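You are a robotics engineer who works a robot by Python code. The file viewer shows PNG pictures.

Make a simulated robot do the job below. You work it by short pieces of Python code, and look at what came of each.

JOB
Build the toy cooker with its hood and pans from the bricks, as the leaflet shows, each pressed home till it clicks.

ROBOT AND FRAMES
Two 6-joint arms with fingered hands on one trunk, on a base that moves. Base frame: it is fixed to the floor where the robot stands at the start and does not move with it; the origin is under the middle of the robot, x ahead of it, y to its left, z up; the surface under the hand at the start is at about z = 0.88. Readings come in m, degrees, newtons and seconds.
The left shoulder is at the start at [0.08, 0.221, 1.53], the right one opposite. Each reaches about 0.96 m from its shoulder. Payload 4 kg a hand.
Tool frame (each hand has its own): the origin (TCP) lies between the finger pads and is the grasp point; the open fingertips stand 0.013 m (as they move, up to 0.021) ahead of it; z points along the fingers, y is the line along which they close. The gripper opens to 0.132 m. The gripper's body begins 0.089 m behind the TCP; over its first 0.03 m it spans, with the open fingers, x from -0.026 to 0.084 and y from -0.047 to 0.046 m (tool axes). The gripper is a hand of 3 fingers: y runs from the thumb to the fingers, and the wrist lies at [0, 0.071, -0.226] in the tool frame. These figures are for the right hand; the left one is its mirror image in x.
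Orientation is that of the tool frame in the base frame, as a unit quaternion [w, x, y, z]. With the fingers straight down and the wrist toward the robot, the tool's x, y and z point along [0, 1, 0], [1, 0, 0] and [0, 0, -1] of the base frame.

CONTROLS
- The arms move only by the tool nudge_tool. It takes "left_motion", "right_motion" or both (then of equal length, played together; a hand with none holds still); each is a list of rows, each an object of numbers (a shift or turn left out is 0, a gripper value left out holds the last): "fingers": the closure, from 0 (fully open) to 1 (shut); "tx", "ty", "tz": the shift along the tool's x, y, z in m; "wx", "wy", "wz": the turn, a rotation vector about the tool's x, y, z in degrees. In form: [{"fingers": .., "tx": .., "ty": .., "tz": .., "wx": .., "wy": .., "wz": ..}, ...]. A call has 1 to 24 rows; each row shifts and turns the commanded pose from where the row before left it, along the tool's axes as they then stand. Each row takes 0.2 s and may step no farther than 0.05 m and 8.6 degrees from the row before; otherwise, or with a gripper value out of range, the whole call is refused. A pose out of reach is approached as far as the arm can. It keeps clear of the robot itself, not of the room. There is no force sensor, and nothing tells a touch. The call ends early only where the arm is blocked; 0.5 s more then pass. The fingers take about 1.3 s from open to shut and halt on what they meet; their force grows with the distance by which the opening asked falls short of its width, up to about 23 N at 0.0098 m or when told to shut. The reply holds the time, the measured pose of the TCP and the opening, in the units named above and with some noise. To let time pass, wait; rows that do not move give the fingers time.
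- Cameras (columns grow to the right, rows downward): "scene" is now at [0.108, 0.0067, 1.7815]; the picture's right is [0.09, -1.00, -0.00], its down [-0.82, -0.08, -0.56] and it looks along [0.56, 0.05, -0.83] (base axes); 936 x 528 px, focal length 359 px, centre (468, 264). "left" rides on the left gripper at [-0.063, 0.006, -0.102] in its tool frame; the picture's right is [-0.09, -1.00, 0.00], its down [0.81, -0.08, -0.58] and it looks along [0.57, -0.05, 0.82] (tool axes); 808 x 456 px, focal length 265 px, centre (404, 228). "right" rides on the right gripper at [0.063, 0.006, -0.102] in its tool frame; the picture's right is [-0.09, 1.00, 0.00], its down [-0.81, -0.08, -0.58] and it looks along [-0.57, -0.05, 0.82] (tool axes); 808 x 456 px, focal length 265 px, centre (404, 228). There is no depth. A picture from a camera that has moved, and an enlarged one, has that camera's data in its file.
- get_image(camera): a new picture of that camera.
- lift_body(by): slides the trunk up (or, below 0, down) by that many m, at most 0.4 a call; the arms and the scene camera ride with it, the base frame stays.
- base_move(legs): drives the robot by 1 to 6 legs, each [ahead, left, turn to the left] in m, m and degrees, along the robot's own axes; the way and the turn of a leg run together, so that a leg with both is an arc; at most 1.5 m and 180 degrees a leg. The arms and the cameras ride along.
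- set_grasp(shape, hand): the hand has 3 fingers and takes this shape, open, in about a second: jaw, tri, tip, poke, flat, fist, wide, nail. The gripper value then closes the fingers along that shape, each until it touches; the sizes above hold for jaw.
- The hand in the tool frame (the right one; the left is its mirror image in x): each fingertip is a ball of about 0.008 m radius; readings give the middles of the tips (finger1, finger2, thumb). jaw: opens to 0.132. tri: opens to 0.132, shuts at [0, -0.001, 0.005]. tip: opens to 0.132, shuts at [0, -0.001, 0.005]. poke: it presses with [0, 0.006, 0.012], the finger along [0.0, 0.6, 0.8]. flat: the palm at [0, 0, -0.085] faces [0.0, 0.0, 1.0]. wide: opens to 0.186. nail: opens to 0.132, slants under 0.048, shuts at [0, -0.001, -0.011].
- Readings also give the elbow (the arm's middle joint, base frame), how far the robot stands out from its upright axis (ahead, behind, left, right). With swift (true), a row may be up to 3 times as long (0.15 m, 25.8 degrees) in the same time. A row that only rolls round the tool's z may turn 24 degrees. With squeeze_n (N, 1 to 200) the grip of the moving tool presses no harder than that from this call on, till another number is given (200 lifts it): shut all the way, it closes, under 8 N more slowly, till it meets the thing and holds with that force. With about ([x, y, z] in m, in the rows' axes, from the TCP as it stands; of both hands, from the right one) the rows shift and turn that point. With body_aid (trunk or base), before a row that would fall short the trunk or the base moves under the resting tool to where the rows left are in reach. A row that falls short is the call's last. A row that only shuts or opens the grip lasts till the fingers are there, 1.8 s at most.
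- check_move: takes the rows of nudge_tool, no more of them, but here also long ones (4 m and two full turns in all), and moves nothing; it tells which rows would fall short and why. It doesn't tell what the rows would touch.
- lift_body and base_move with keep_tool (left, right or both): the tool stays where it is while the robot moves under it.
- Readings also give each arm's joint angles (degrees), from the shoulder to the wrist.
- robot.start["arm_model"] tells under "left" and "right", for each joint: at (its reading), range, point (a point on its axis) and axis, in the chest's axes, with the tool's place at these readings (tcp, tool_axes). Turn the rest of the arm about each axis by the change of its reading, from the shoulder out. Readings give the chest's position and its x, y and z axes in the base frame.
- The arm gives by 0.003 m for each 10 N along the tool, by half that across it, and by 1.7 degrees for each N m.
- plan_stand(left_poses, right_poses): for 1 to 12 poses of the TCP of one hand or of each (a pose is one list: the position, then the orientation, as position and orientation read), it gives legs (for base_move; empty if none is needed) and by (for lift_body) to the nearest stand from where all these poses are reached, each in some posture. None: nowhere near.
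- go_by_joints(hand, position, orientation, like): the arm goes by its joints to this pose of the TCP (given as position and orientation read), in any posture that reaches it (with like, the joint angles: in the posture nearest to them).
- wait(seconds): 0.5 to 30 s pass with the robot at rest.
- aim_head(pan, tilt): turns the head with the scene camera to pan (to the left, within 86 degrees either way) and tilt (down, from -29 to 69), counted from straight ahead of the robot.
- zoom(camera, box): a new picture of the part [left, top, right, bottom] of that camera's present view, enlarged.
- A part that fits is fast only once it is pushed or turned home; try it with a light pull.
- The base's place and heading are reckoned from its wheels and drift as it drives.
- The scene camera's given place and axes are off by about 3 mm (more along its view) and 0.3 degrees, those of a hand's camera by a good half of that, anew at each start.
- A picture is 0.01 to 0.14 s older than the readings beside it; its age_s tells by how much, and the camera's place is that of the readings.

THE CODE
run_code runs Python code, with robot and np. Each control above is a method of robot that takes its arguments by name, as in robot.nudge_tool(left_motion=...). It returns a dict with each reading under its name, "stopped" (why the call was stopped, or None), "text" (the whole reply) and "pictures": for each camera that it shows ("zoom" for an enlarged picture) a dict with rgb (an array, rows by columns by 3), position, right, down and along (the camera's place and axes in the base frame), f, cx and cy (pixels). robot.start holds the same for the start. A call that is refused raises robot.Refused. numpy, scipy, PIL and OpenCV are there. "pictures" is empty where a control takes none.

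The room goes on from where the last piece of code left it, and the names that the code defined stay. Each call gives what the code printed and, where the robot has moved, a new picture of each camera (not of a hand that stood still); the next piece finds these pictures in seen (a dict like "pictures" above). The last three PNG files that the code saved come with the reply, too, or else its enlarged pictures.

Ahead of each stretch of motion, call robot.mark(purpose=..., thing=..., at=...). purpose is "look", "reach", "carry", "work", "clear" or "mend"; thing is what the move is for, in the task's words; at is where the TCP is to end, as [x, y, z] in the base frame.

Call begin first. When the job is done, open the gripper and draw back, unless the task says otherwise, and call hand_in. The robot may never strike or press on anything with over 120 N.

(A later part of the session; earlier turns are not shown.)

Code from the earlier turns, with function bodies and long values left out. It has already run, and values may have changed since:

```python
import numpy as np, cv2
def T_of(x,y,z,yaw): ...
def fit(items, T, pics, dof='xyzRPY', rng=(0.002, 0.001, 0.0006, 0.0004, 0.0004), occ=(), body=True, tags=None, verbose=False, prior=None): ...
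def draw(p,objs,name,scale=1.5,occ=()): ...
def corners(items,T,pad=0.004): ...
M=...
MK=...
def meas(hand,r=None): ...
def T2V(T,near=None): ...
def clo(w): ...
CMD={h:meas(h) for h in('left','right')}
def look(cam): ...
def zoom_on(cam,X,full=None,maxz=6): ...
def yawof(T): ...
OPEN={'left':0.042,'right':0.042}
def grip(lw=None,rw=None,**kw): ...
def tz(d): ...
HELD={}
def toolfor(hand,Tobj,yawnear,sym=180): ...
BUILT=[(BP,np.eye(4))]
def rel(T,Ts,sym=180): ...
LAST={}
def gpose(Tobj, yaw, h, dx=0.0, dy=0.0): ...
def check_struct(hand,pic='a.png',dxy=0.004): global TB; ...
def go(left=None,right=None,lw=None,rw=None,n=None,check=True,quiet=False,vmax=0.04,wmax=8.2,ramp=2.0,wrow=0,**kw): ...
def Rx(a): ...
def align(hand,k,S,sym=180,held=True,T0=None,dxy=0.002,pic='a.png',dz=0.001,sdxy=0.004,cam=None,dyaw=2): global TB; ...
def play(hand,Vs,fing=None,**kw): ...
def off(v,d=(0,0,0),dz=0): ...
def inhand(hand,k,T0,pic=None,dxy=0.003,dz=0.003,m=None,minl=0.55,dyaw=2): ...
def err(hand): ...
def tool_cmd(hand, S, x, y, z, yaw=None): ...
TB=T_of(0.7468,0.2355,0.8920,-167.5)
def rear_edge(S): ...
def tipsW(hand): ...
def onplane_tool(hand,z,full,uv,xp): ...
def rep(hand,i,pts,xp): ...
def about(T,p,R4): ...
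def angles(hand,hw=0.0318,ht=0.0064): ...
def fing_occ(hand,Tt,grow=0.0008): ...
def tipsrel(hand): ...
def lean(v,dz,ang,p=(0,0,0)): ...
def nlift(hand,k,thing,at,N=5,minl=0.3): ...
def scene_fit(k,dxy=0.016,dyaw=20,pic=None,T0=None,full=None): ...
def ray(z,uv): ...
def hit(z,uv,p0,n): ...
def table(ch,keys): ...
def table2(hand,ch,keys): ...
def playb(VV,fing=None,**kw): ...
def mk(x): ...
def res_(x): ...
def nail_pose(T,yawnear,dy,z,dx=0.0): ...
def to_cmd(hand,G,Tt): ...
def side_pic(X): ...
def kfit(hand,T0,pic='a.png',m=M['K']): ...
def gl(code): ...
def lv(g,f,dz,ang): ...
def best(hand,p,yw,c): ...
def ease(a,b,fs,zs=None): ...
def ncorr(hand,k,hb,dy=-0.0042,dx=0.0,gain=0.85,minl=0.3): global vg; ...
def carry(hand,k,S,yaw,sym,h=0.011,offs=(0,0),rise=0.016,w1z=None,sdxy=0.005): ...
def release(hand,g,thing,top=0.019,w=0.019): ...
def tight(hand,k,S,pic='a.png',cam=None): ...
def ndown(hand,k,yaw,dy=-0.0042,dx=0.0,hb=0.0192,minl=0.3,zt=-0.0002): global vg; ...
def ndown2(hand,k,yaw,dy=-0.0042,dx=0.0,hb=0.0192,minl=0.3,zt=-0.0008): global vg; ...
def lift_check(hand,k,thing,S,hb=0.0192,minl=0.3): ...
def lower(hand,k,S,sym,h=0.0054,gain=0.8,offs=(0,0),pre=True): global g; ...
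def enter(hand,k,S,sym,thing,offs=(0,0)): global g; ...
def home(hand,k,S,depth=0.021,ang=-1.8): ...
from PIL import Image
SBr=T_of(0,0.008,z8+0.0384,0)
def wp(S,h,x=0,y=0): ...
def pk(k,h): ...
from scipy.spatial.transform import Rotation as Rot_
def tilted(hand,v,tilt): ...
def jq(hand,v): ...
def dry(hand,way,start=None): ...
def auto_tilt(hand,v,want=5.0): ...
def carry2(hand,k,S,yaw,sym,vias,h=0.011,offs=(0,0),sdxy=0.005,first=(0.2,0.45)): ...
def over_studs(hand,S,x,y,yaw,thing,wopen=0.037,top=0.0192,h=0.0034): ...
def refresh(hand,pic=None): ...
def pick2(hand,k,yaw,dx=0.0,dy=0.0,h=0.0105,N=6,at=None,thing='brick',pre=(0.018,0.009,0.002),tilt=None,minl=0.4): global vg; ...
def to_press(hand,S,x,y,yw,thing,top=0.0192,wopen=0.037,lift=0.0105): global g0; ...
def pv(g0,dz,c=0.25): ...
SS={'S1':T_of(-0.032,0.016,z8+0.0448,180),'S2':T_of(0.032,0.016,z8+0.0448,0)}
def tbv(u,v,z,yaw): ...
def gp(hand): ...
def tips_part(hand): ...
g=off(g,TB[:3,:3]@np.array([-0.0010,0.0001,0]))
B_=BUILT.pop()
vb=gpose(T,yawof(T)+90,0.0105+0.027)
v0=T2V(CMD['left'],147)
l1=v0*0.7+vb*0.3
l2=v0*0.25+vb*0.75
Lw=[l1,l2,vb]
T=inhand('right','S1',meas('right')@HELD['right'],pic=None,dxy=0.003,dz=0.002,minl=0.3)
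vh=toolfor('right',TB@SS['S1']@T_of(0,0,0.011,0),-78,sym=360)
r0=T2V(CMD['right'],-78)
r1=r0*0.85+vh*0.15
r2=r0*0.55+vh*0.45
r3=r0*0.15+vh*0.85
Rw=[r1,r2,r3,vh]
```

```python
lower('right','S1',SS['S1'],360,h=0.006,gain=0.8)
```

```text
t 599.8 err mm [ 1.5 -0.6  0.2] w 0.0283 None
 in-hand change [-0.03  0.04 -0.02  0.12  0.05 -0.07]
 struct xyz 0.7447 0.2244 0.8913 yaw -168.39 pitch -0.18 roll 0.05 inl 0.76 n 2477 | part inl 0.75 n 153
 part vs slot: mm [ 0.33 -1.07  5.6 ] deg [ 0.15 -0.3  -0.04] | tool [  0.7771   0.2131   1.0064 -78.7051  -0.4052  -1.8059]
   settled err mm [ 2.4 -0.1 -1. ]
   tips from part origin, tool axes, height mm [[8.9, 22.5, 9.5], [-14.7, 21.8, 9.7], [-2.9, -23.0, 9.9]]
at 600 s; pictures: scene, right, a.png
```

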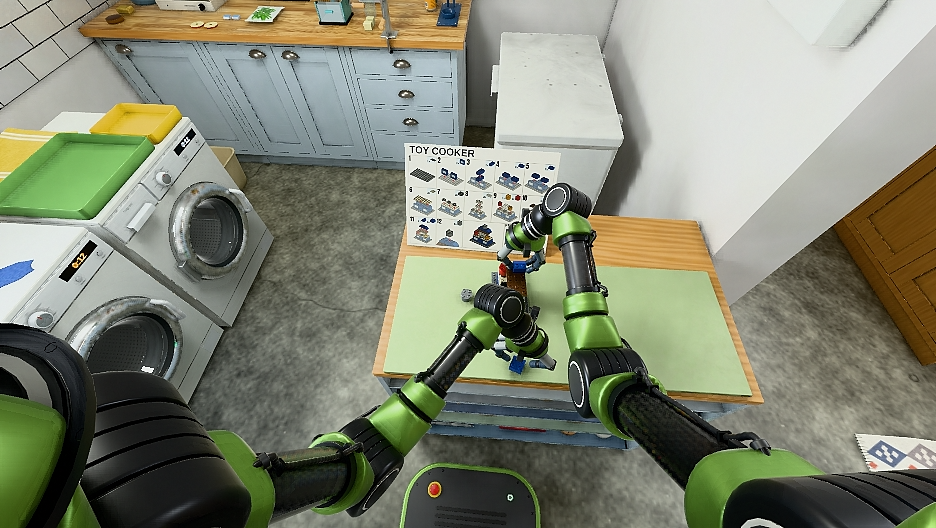

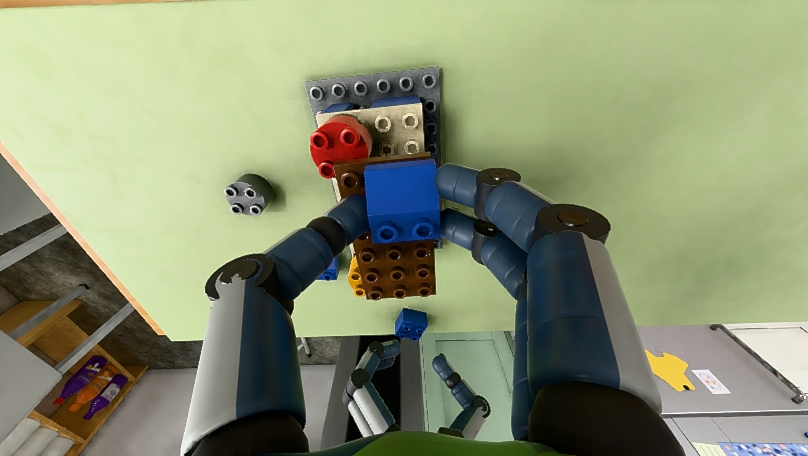

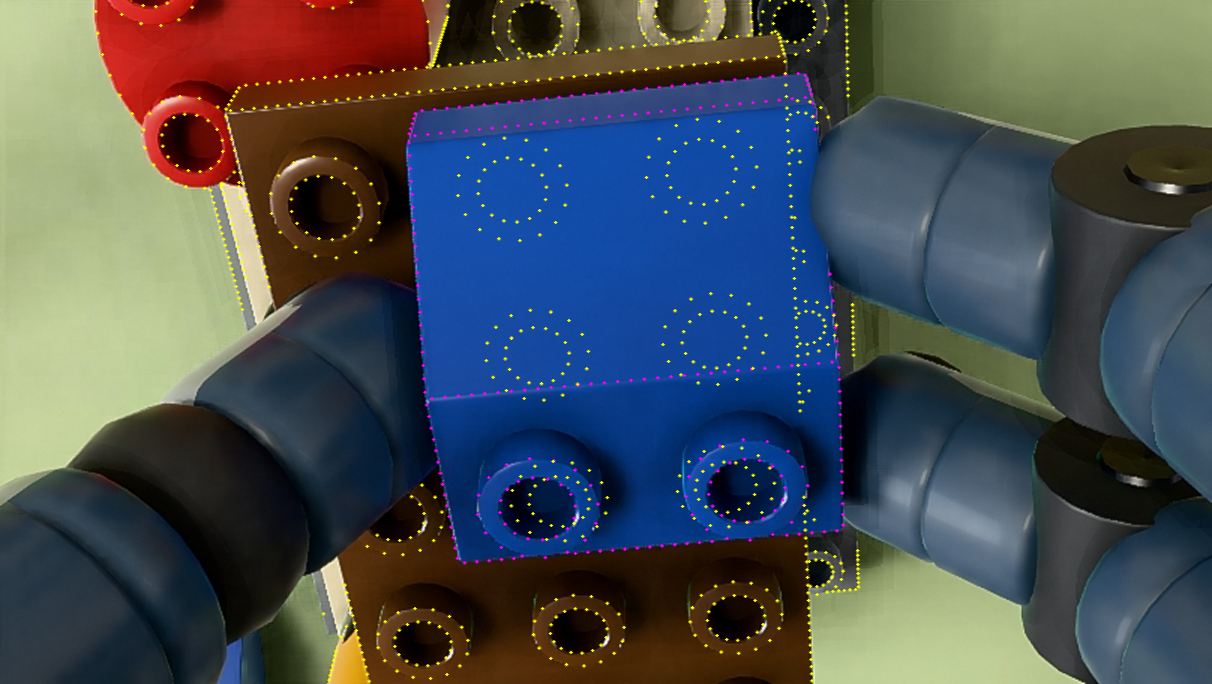

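```python
lower('right','S1',SS['S1'],360,h=0.0048,gain=0.85,pre=False)
```

```text
t 600.5 err mm [ 1.6 -1.   0.8] w 0.0282 None
 in-hand change [ 0.04 -0.16  0.13  0.27 -0.03  0.11]
 struct xyz 0.7440 0.2252 0.8914 yaw -168.44 pitch -0.09 roll 0.16 inl 0.77 n 2513 | part inl 0.76 n 152
 part vs slot: mm [-0.59 -0.74  4.95] deg [0.02 0.22 0.08] | tool [  0.7753   0.2145   1.0059 -78.741   -1.0008  -1.4635]
   settled err mm [ 0.9  0.4 -0.8]
   tips from part origin, tool axes, height mm [[8.9, 22.4, 9.4], [-14.7, 23.3, 9.5], [-2.9, -23.1, 9.8]]
at 601 s; pictures: scene, a.png
```

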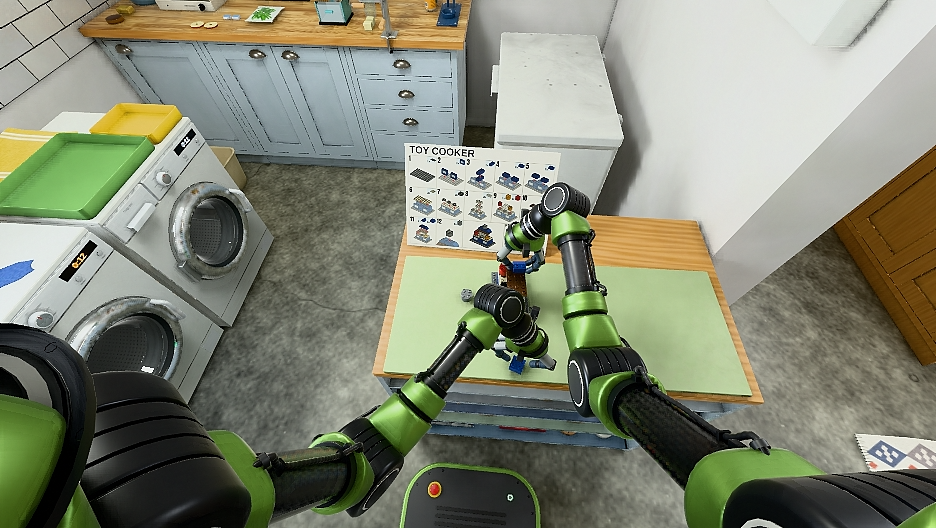

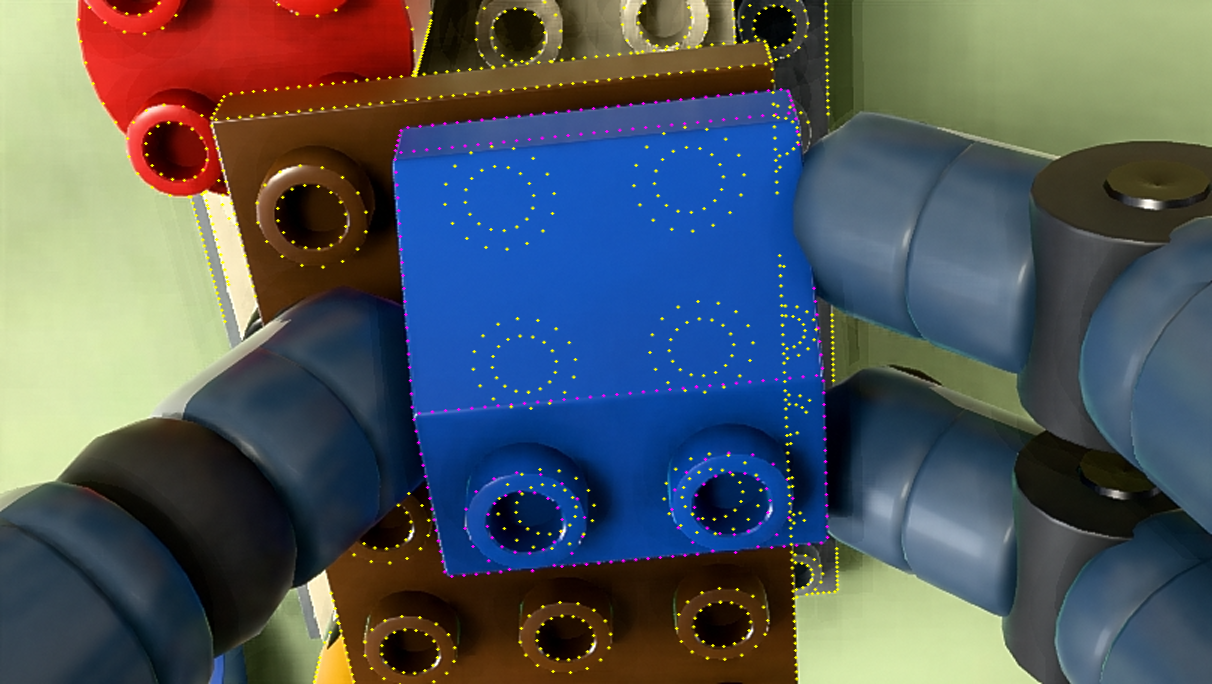

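```python
enter('right','S1',SS['S1'],360,'blue slope brick')
```

```text
t 601.4 err mm [1.1 0.4 2.8] w 0.0286 None
 in-hand change [-0.01 -0.41  0.17  1.25 -0.11  0.05]
 struct xyz 0.7441 0.2246 0.8907 yaw -168.57 pitch -0.11 roll 0.04 inl 0.76 n 2495 | part inl 0.72 n 151
 part vs slot: mm [-0.15  0.14  4.44] deg [ 1.61 -0.06  0.17] | tool [  0.7755   0.2149   1.0044 -78.8355  -0.518   -1.5072]
   settled err mm [ 0.8 -0.1  1.8]
   tips from part origin, tool axes, height mm [[8.9, 22.4, 8.0], [-14.8, 21.9, 7.9], [-2.8, -21.6, 11.1]]
at 601 s; pictures: scene, a.png
```

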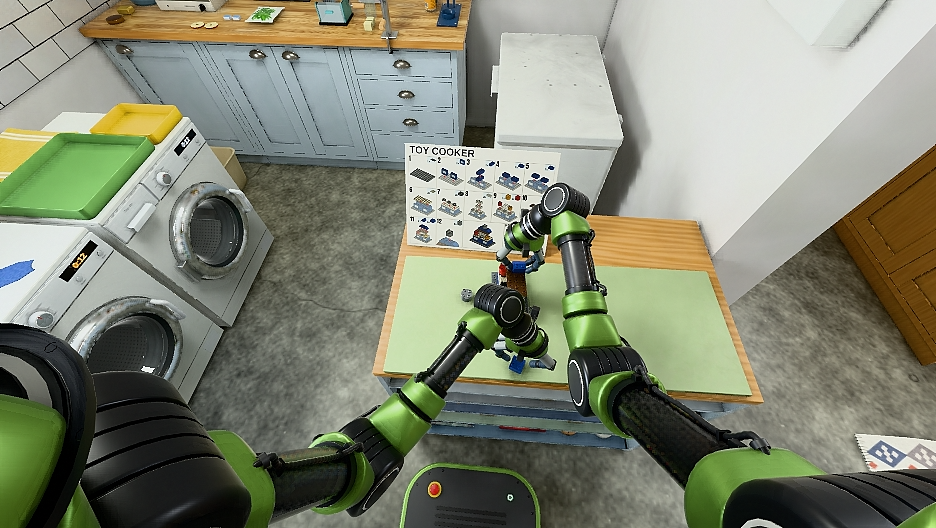

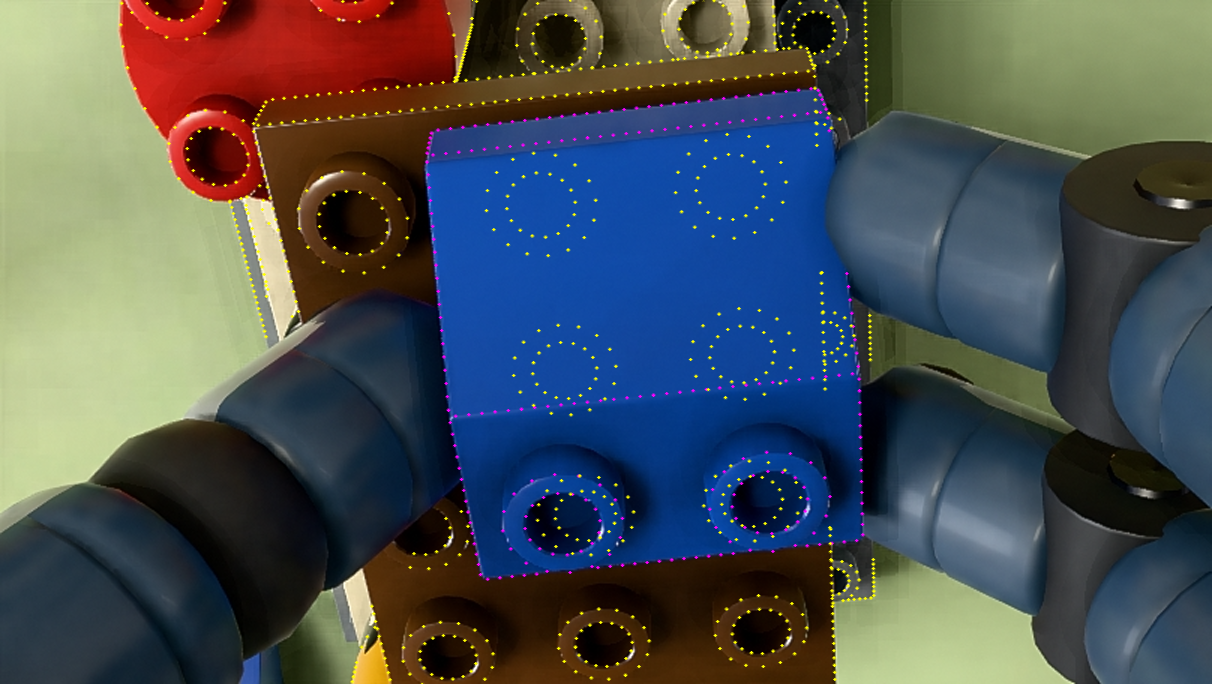

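```python
ga=lean(g,-0.0014,3.0,p=(0,-0.020,0.015))
play('right',[lean(g,-0.002,1.5,p=(0,-0.020,0.015)),ga])
align('right','S1',SS['S1'],sym=360,dxy=0.001,sdxy=0.002,dz=0.001);err('right');tipsrel('right')
```

```text
t 602.2 err mm [ 1.5 -0.8  1.6] w 0.0287 None
 in-hand change [-0.1   0.09  0.38 -0.9   0.1  -0.16]
 struct xyz 0.7439 0.2255 0.8910 yaw -168.45 pitch -0.21 roll 0.11 inl 0.75 n 2470 | part inl 0.70 n 150
 part vs slot: mm [-0.09  0.03  3.93] deg [3.57 0.14 0.1 ] | tool [  0.7759   0.2151   1.0038 -78.6626   2.1787  -0.754 ]
   settled err mm [1.  0.9 0.6]
   tips from part origin, tool axes, height mm [[8.7, 21.8, 9.3], [-14.8, 22.2, 8.7], [-2.7, -21.6, 10.7]]
at 602 s; pictures: scene, a.png
```

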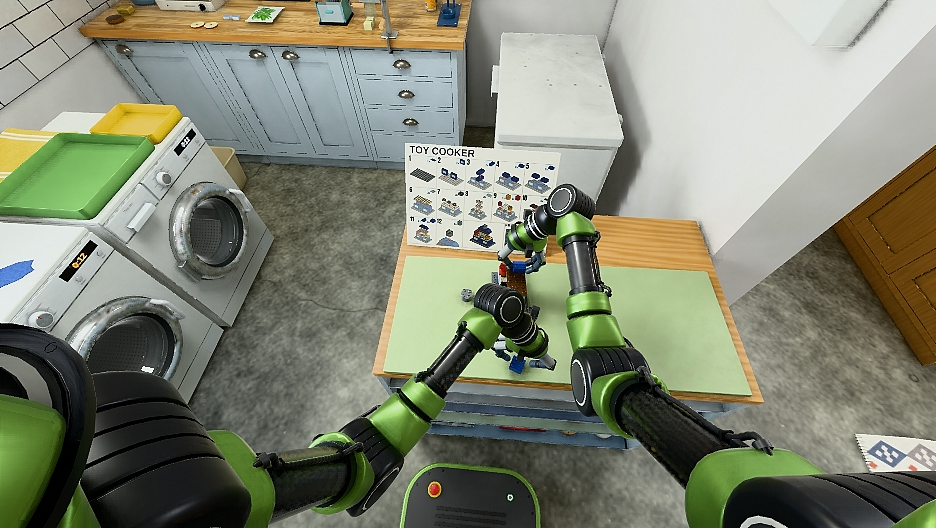

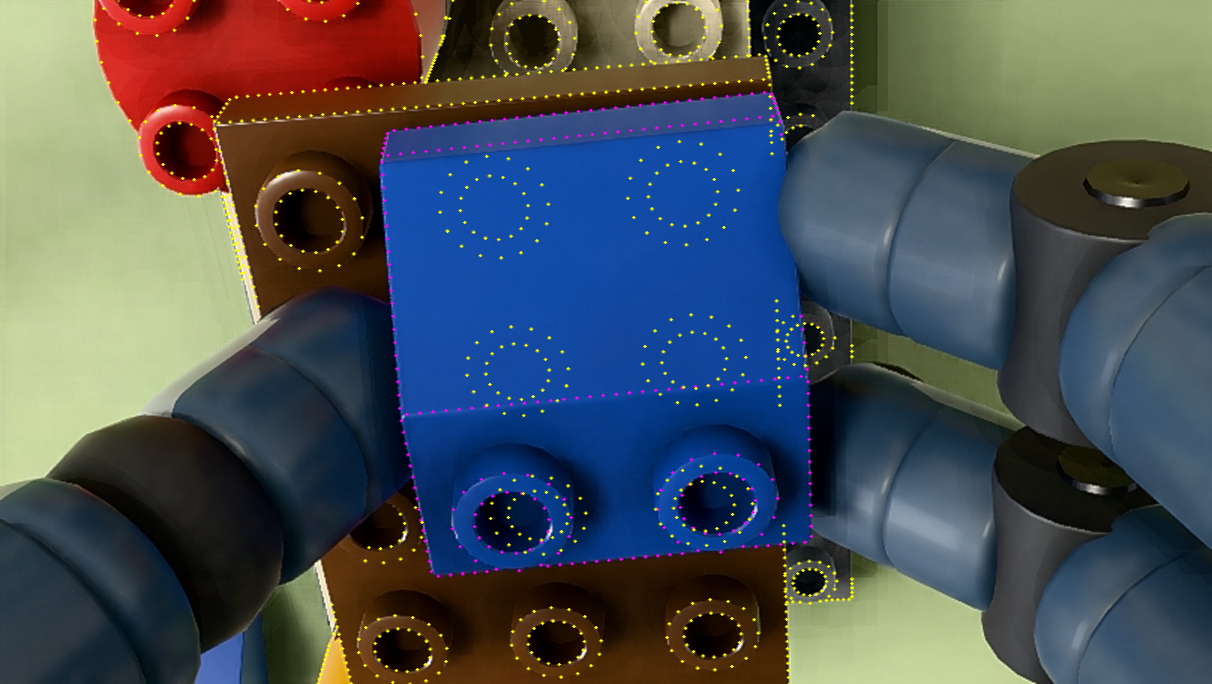

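```python
grip(rw=0.038)
full,oc=check_struct('right',pic=None);LAST['Tt']=full['tool']
T=inhand('right','S1',TB@tz(0.0034)@SS['S1'],pic='a.png',dxy=0.001,dz=0.001,minl=0.3);print(rel(T,TB@SS['S1']).round(2))
```

```text
t 603.4 right w 0.0367 tips [[0.0121, 0.0262, 0.0052], [-0.0117, 0.0261, 0.0054], [0.0002, -0.0258, 0.0021]] pos [0.775, 0.2135, 1.0053] None
 struct xyz 0.7436 0.2246 0.8933 yaw -168.30 pitch -0.18 roll 0.13 inl 0.65 n 1941
 world xyz 0.7784 0.2156 0.9926 yaw 11.68 pitch 0.42 roll 3.35 | tool xyz 0.0027 -0.0011 0.0131 yaw -0.21 pitch -1.65 roll -178.79 inl 0.68 [[12.1, 26.2, 5.2], [-11.7, 26.1, 5.4], [0.2, -25.8, 2.1]]
[-0.02 -0.07  4.15  3.48  0.24 -0.03]
at 603 s; pictures: scene, right, a.png
```

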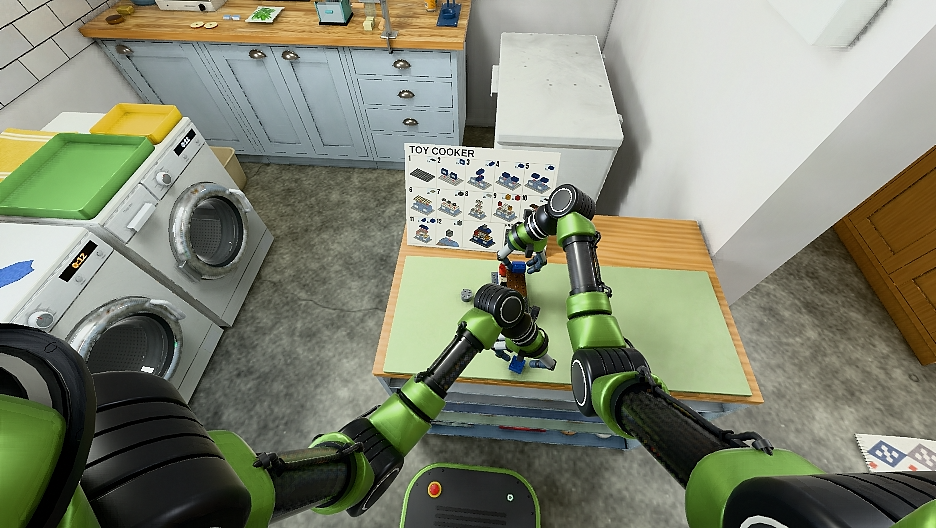

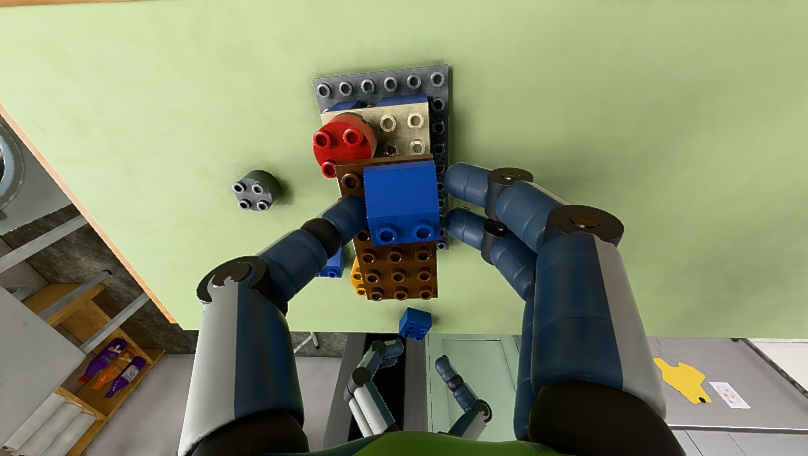

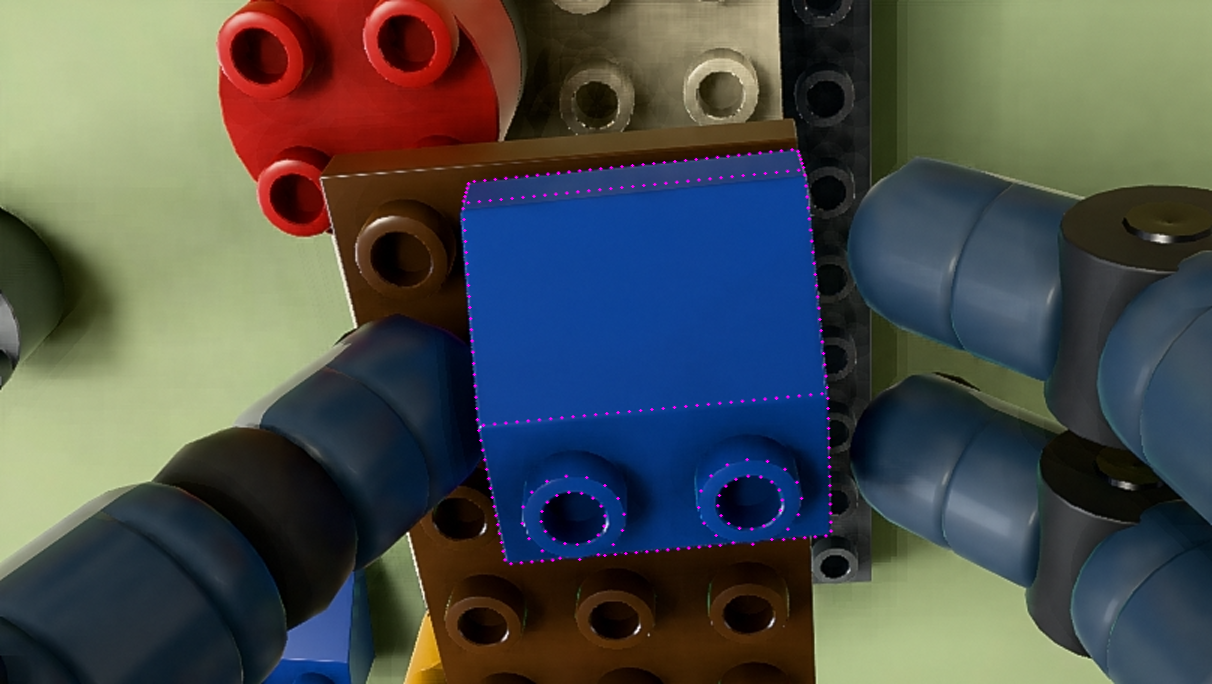

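```python
S=SS['S1'];yw=yawof(TB)+56.3
g0=tool_cmd('right',S,-0.010,0.0029,0.0192+0.00445+0.0125,yw)
c=T2V(CMD['right'],yw);gh=off(g0,dz=0.0115);print(c.round(4),gh.round(4),jq('right',gh))
robot.mark(purpose='work',thing='blue slope brick',at=[float(x) for x in g0[:3]])
def mix(a,b,f,z): v=a*(1-f)+b*f;v[2]=z;return v
rows=[mix(c,gh,0,c[2]+0.008),mix(c,gh,0.04,c[2]+0.019),mix(c,gh,0.26,gh[2]),mix(c,gh,0.5,gh[2]),mix(c,gh,0.75,gh[2]),mix(c,gh,0.97,gh[2]),gh]
play('right',rows,fing=[None,None,None,clo(0.001),None,None,None],squeeze_n=200);OPEN['right']=0.001
refresh('right',pic='b.png')
T=inhand('right','S1',TB@tz(0.004)@SS['S1'],pic='a.png',dxy=0.001,dz=0.001,minl=0.2);print(rel(T,TB@SS['S1']).round(2))
```

```text
[  0.7749   0.2142   1.0032 -78.6632   2.0527  -1.031 ] [   0.7671    0.2174    1.0337 -112.0984   -0.285    -0.2572] ([-10, 22, 87, 30, -83, 132], 32.2)
 t 605.4 err mm [ 0.9 -0.  -0.6] w 0.0 None
 struct xyz 0.7449 0.2246 0.8928 yaw -168.40 pitch -0.15 roll 0.07 inl 0.53 n 1847
   settled err mm [ 1.7 -0.7 -0.4]
 t 605.4 w 0.0 tips in TB frame [[-28.4, 24.1, 135.5], [-8.1, 12.5, 135.6], [-27.8, 2.3, 136.2]]
 world xyz 0.7798 0.2153 0.9926 yaw 11.60 pitch -1.35 roll 3.27 | tool xyz 0.0105 -0.0030 0.0407 yaw -34.05 pitch 1.17 roll -176.52 inl 0.77 [[12.1, 5.6, 5.1], [-11.2, 7.3, 4.8], [-0.6, -12.2, 4.3]]
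[ 0.08 -0.21  4.62  3.34 -1.5   0.04]
at 605 s; pictures: scene, right, b.png, a.png
```

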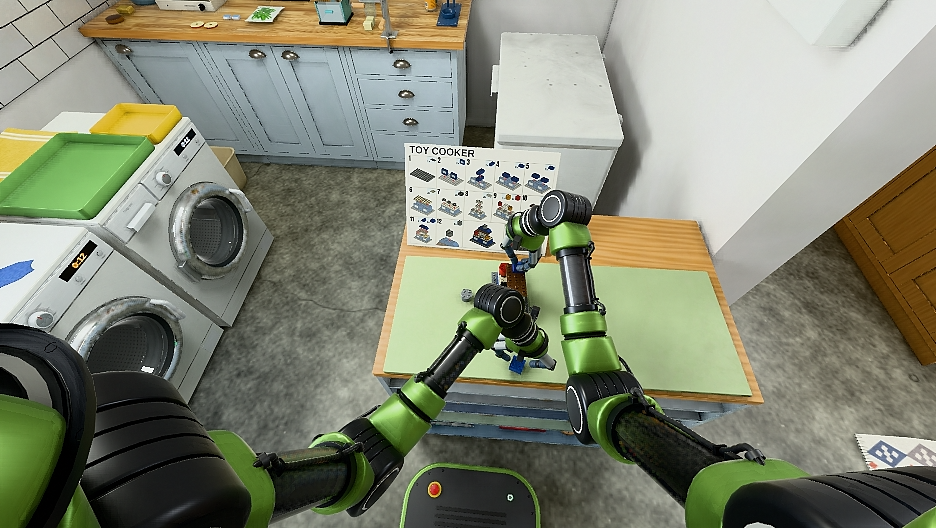

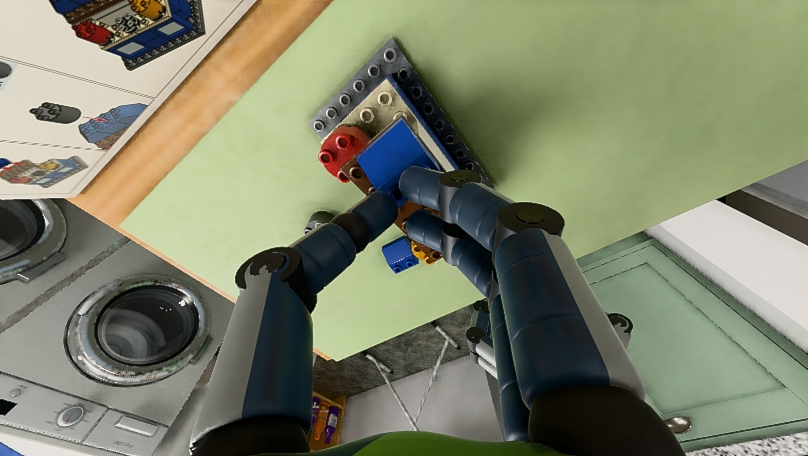

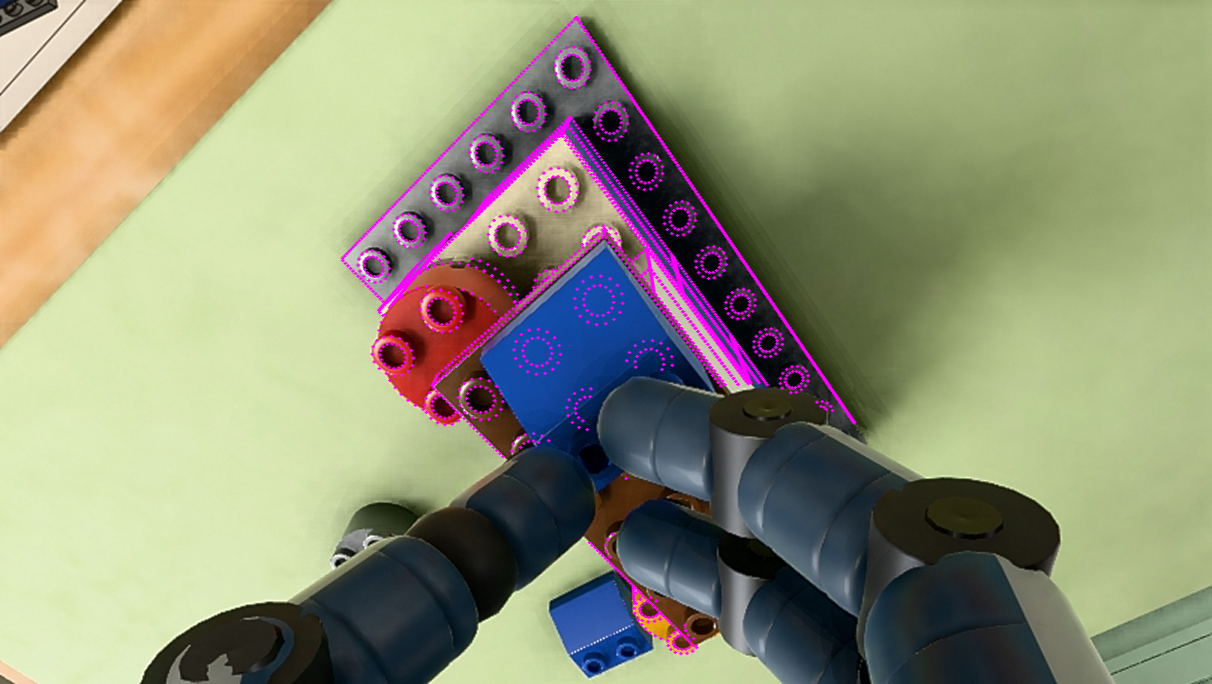

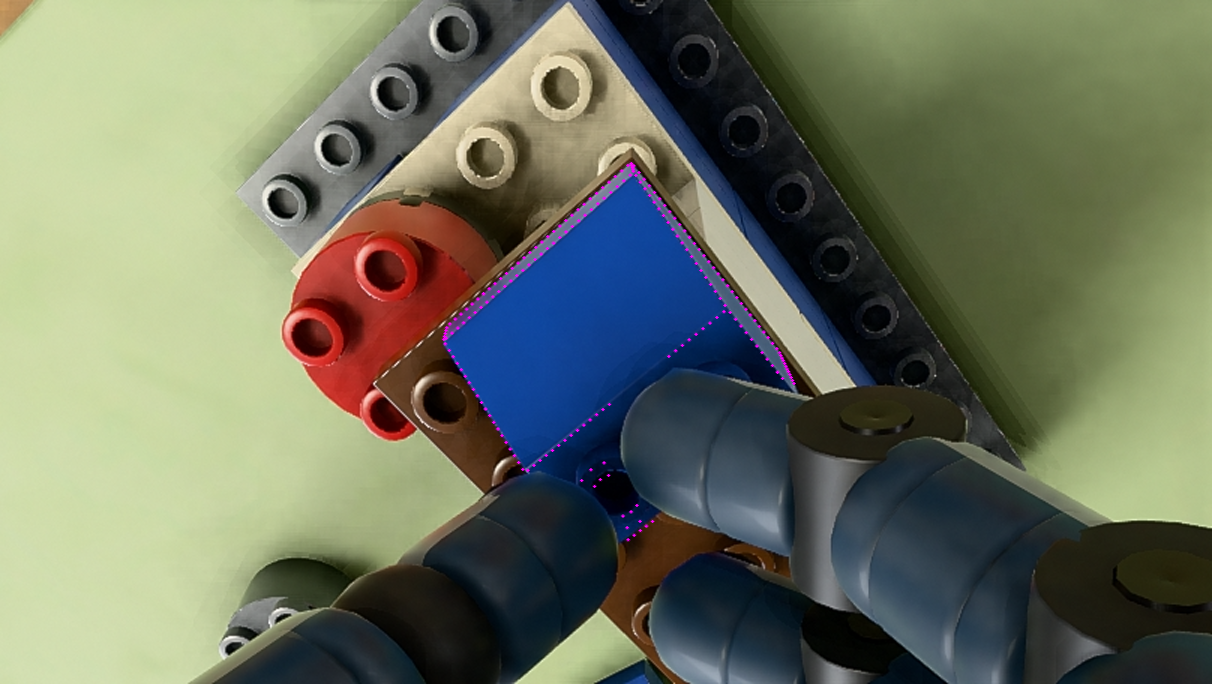

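```python
g0=off(gh,TB[:3,:3]@np.array([0.001,0.0026,0]),dz=-0.0075)   # tips touch when the slope is seated
play('right',[off(g0,dz=0.0065),off(g0,dz=0.003),off(g0,dz=0.0)])
refresh('right')
T=inhand('right','S1',TB@tz(0.0035)@SS['S1'],pic='a.png',dxy=0.001,dz=0.0015,minl=0.2);print(rel(T,TB@SS['S1']).round(2))
```

```text
t 607.1 err mm [ 0.3  0.5 -0.6] w 0.0 None
 struct xyz 0.7439 0.2245 0.8924 yaw -168.36 pitch -0.17 roll 0.06 inl 0.53 n 1816
   settled err mm [ 0.3 -0.7 -0.7]
 t 607.1 w 0.0 tips in TB frame [[-29.5, 22.6, 129.7], [-9.4, 9.1, 129.2], [-21.1, 13.6, 132.1]]
 world xyz 0.7794 0.2146 0.9933 yaw 13.61 pitch -0.96 roll 1.45 | tool xyz 0.0112 -0.0054 0.0322 yaw -35.96 pitch 0.79 roll -178.31 inl 0.52 [[12.0, 1.0, 3.5], [-12.2, 1.0, 3.8], [0.1, -1.8, 1.0]]
[ 0.51 -0.94  5.77  1.52 -1.11  1.99]
at 607 s; pictures: scene, right, a.png
```

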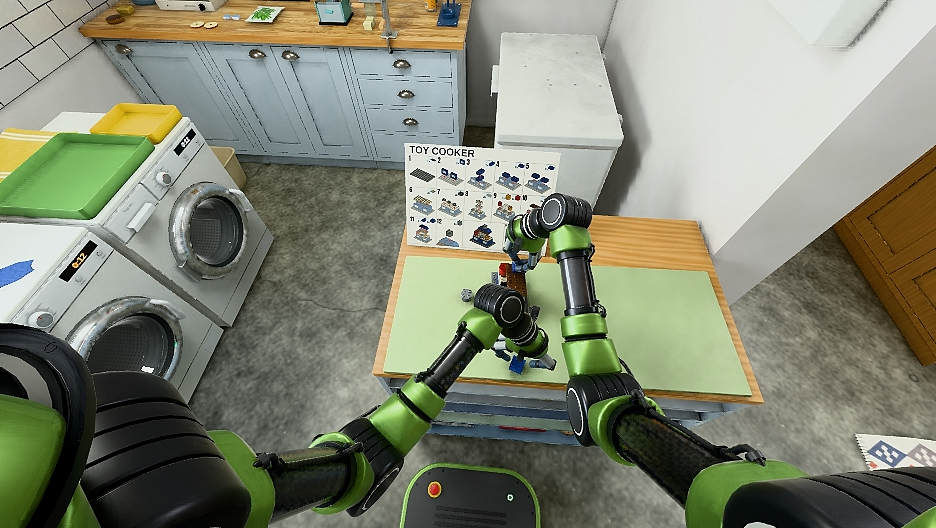

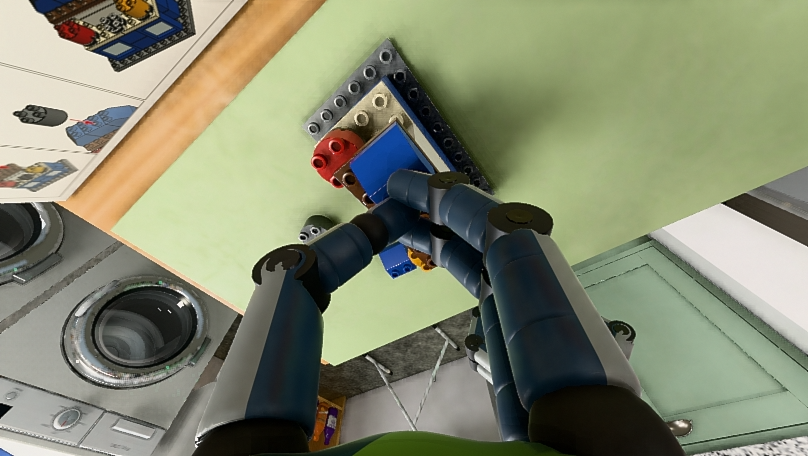

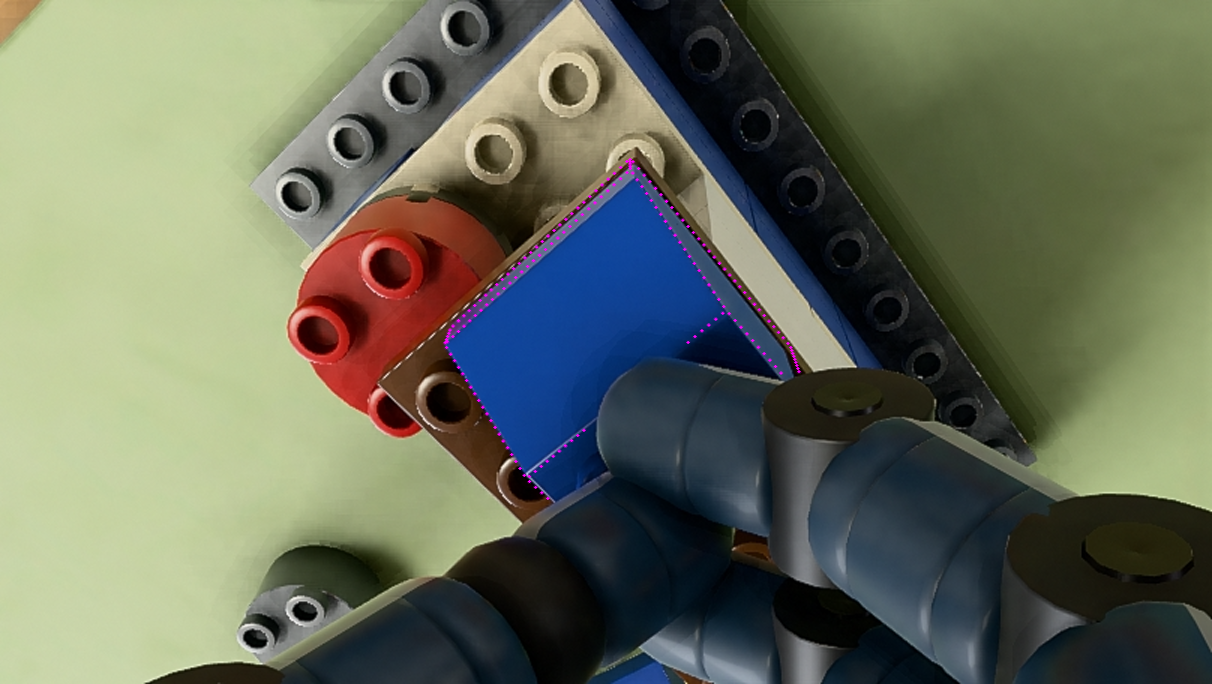

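```python
for h in (0.0025,0.0034,0.0042):
    print(h,end=' ');tight('right','S1',tz(h)@SS['S1'],pic='a.png' if h==0.0034 else None)
p=zoom_on('scene',corners(M['S'],TB@SS['S1'],0.02),look('scene'));Image.fromarray((255*(p['rgb']/255.)**0.7).astype(np.uint8)).save('c.png')
```

```text
0.0025 S1 [-0.04 -0.17  1.42  2.18 -0.09  0.17] inl 0.67 n 90
0.0034 S1 [-0.   -0.17  0.54  2.15 -0.67  0.12] inl 0.72 n 88
0.0042 S1 [ 0.1  -0.41  0.6   0.27 -0.45  0.22] inl 0.55 n 86
at 607 s; pictures: a.png, c.png
```

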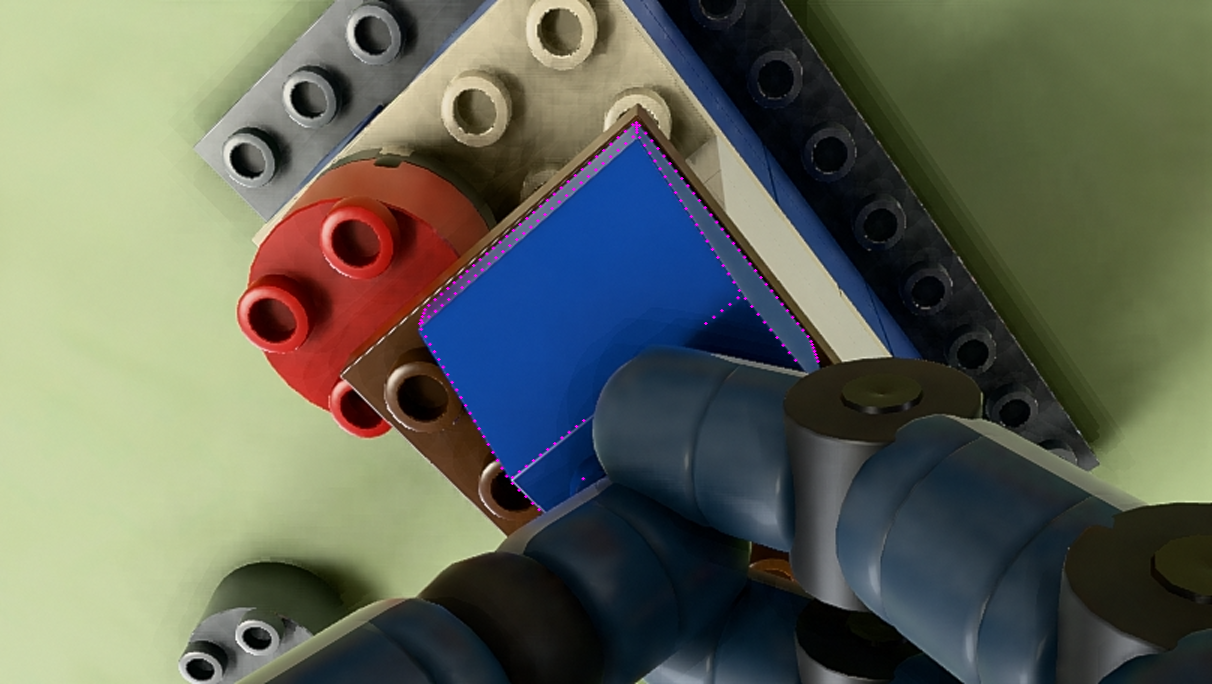

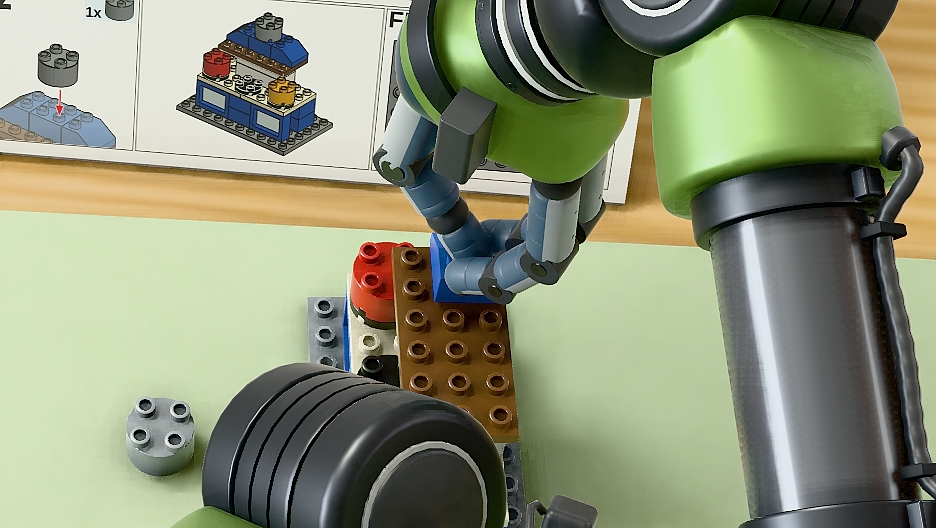

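```python
g0=off(g0,TB[:3,:3]@np.array([-0.0005,-0.001,0]))
play('right',[pv(g0,-0.003,0.15),pv(g0,-0.008,0.15),pv(g0,-0.008,0.15)])
refresh('right')
for h in (0.0,0.0015,0.003):
    print(h,end=' ');tight('right','S1',tz(h)@SS['S1'],pic='a.png' if h==0.0015 else None)
```

```text
t 607.9 err mm [0.9 0.6 4.2] w 0.0 None
 struct xyz 0.7448 0.2247 0.8916 yaw -168.27 pitch -0.16 roll 0.14 inl 0.54 n 1826
   settled err mm [0.8 0.8 3. ]
 t 607.9 w 0.0 tips in TB frame [[-29.7, 20.7, 126.7], [-9.0, 8.1, 125.7], [-19.7, 13.0, 128.3]]
0.0 S1 [ 0.11 -0.2   1.28 -0.25  2.19 -0.14] inl 0.67 n 93
0.0015 S1 [ 0.4  -0.07  0.94  0.9   0.36  0.74] inl 0.65 n 92
0.003 S1 [-0.22 -0.05 -0.91  0.1  -2.46  0.18] inl 0.59 n 86
at 608 s; pictures: scene, right, a.png
```

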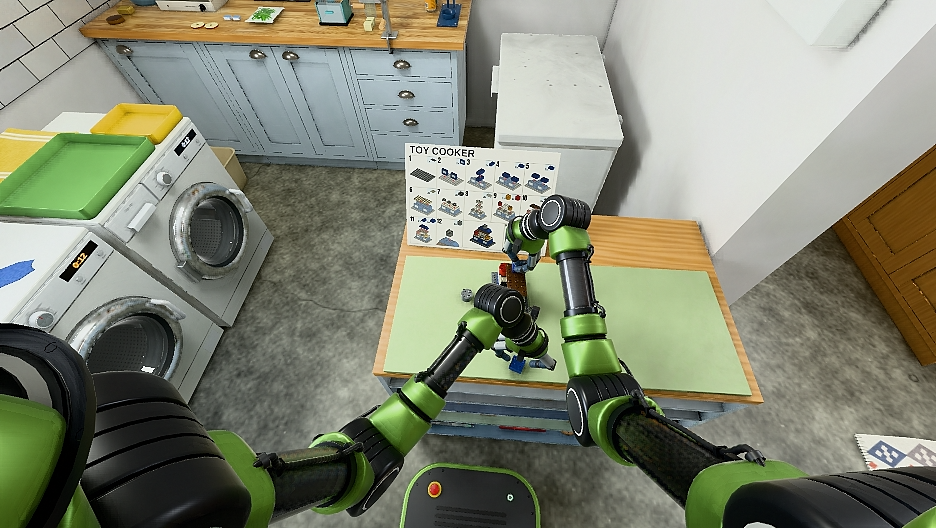

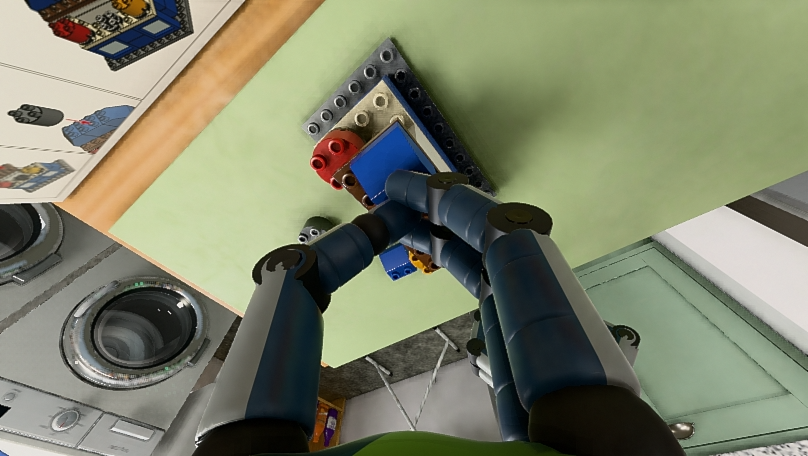

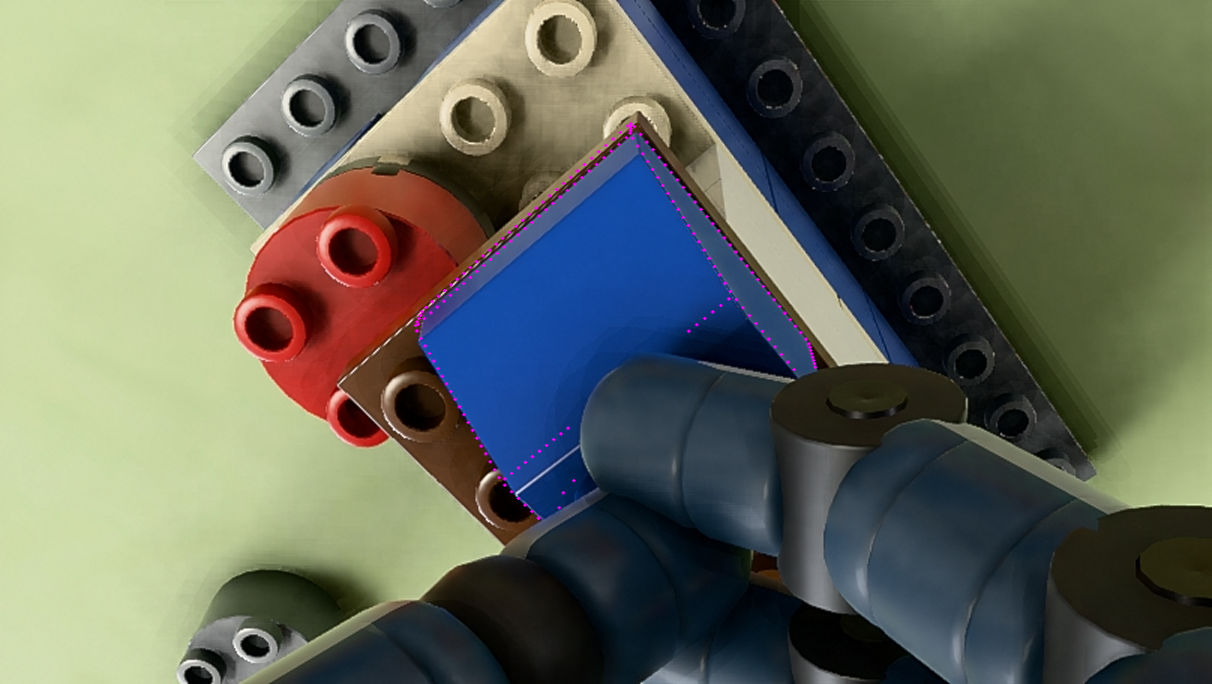

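```python
def Ry(a): T=np.eye(4);T[:3,:3]=Rot_.from_rotvec([0,np.radians(a),0]).as_matrix();return T
def multi(hand,k,S,hs=(0.0,0.0012,0.0024,0.0035),ps=(0,-2.5,-5,-7),rs=(0,),pic='a.png'):
    m=M[MK[k]];full=look(hand);oc=fing_occ(hand,full['tool']);p=zoom_on(hand,corners(m,TB@S,0.008),full);res=[]
    for h in hs:
        for a in ps:
            for r_ in rs:
                T,i=fit(m,TB@tz(h)@S@Ry(a)@Rx(r_),[p],occ=oc,rng=(0.0006,0.0004,0.0003,0.0003));res.append((i['inl'],i['n'],T))
    res.sort(key=lambda x:-x[0])
    for a,n,T in res[:4]: print('  ',rel(T,TB@S).round(2),'inl %.2f n %d'%(a,n))
    if pic: draw(p,[(m,res[0][2])],pic,occ=oc)
    return res[0][2]
T=multi('right','S1',SS['S1'])
```

```text
[ 0.47 -0.17  3.08  0.04 -9.76 -0.28] inl 0.87 n 83
   [ 0.46 -0.17  3.09  0.06 -9.69 -0.27] inl 0.86 n 83
   [ 0.46 -0.17  3.11  0.06 -9.7  -0.27] inl 0.86 n 83
   [ 0.11 -0.1   2.41  0.01 -6.72 -0.2 ] inl 0.73 n 84
at 608 s; pictures: a.png
```

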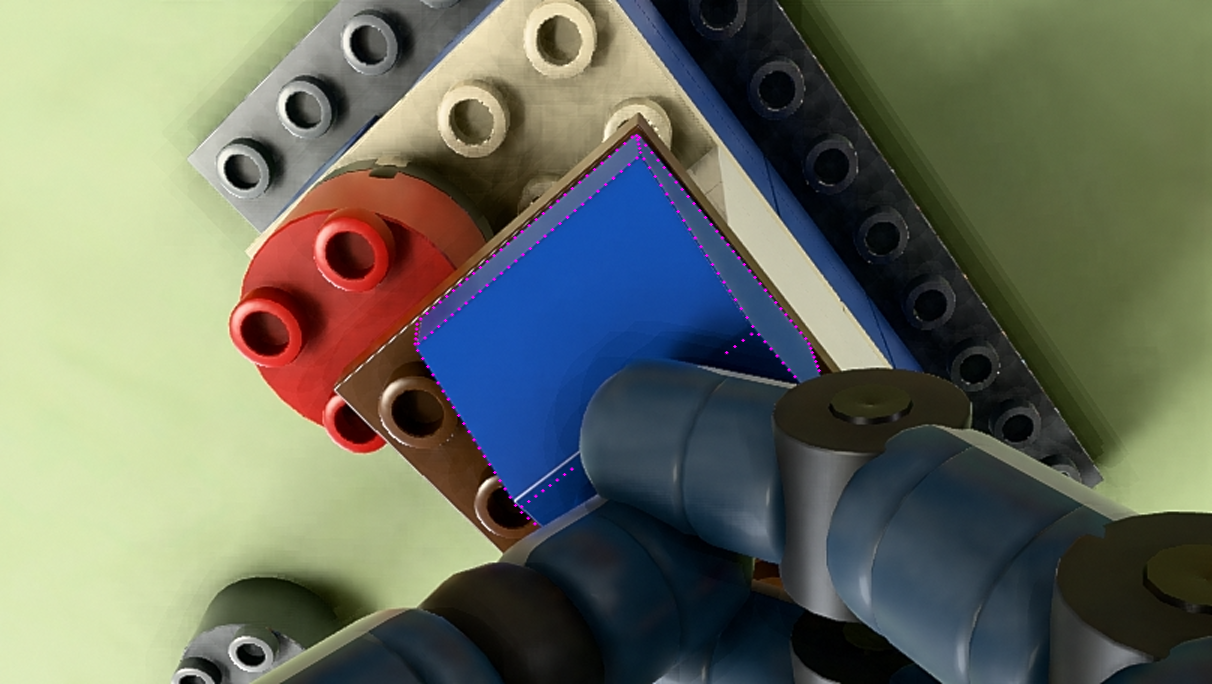

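```python
U=TB[:3,0].copy()
def pu(dz,du): return off(pv(g0,dz,0.15),U*du)
play('right',[pu(-0.008,-0.0025),pu(-0.008,-0.005),pu(-0.009,-0.006)])
refresh('right');T=multi('right','S1',SS['S1'],ps=(2,0,-2.5,-5,-7))
```

```text
t 608.7 err mm [ 0.9 -0.2  3.2] w 0.0 None
 struct xyz 0.7475 0.2254 0.8920 yaw -168.62 pitch -0.24 roll 0.07 inl 0.53 n 1813
   settled err mm [-0.6  0.4  3.5]
 t 608.7 w 0.0 tips in TB frame [[-31.6, 20.8, 126.2], [-10.6, 8.3, 124.8], [-20.7, 14.4, 128.2]]
   [ 0.55 -0.18  3.17  0.1  -9.56 -0.24] inl 0.82 n 79
   [ 0.55 -0.18  3.17  0.1  -9.56 -0.24] inl 0.82 n 79
   [ 0.55 -0.18  3.17  0.1  -9.56 -0.24] inl 0.82 n 79
   [ 0.55 -0.19  3.18  0.1  -9.55 -0.24] inl 0.82 n 79
at 609 s; pictures: scene, right, a.png
```

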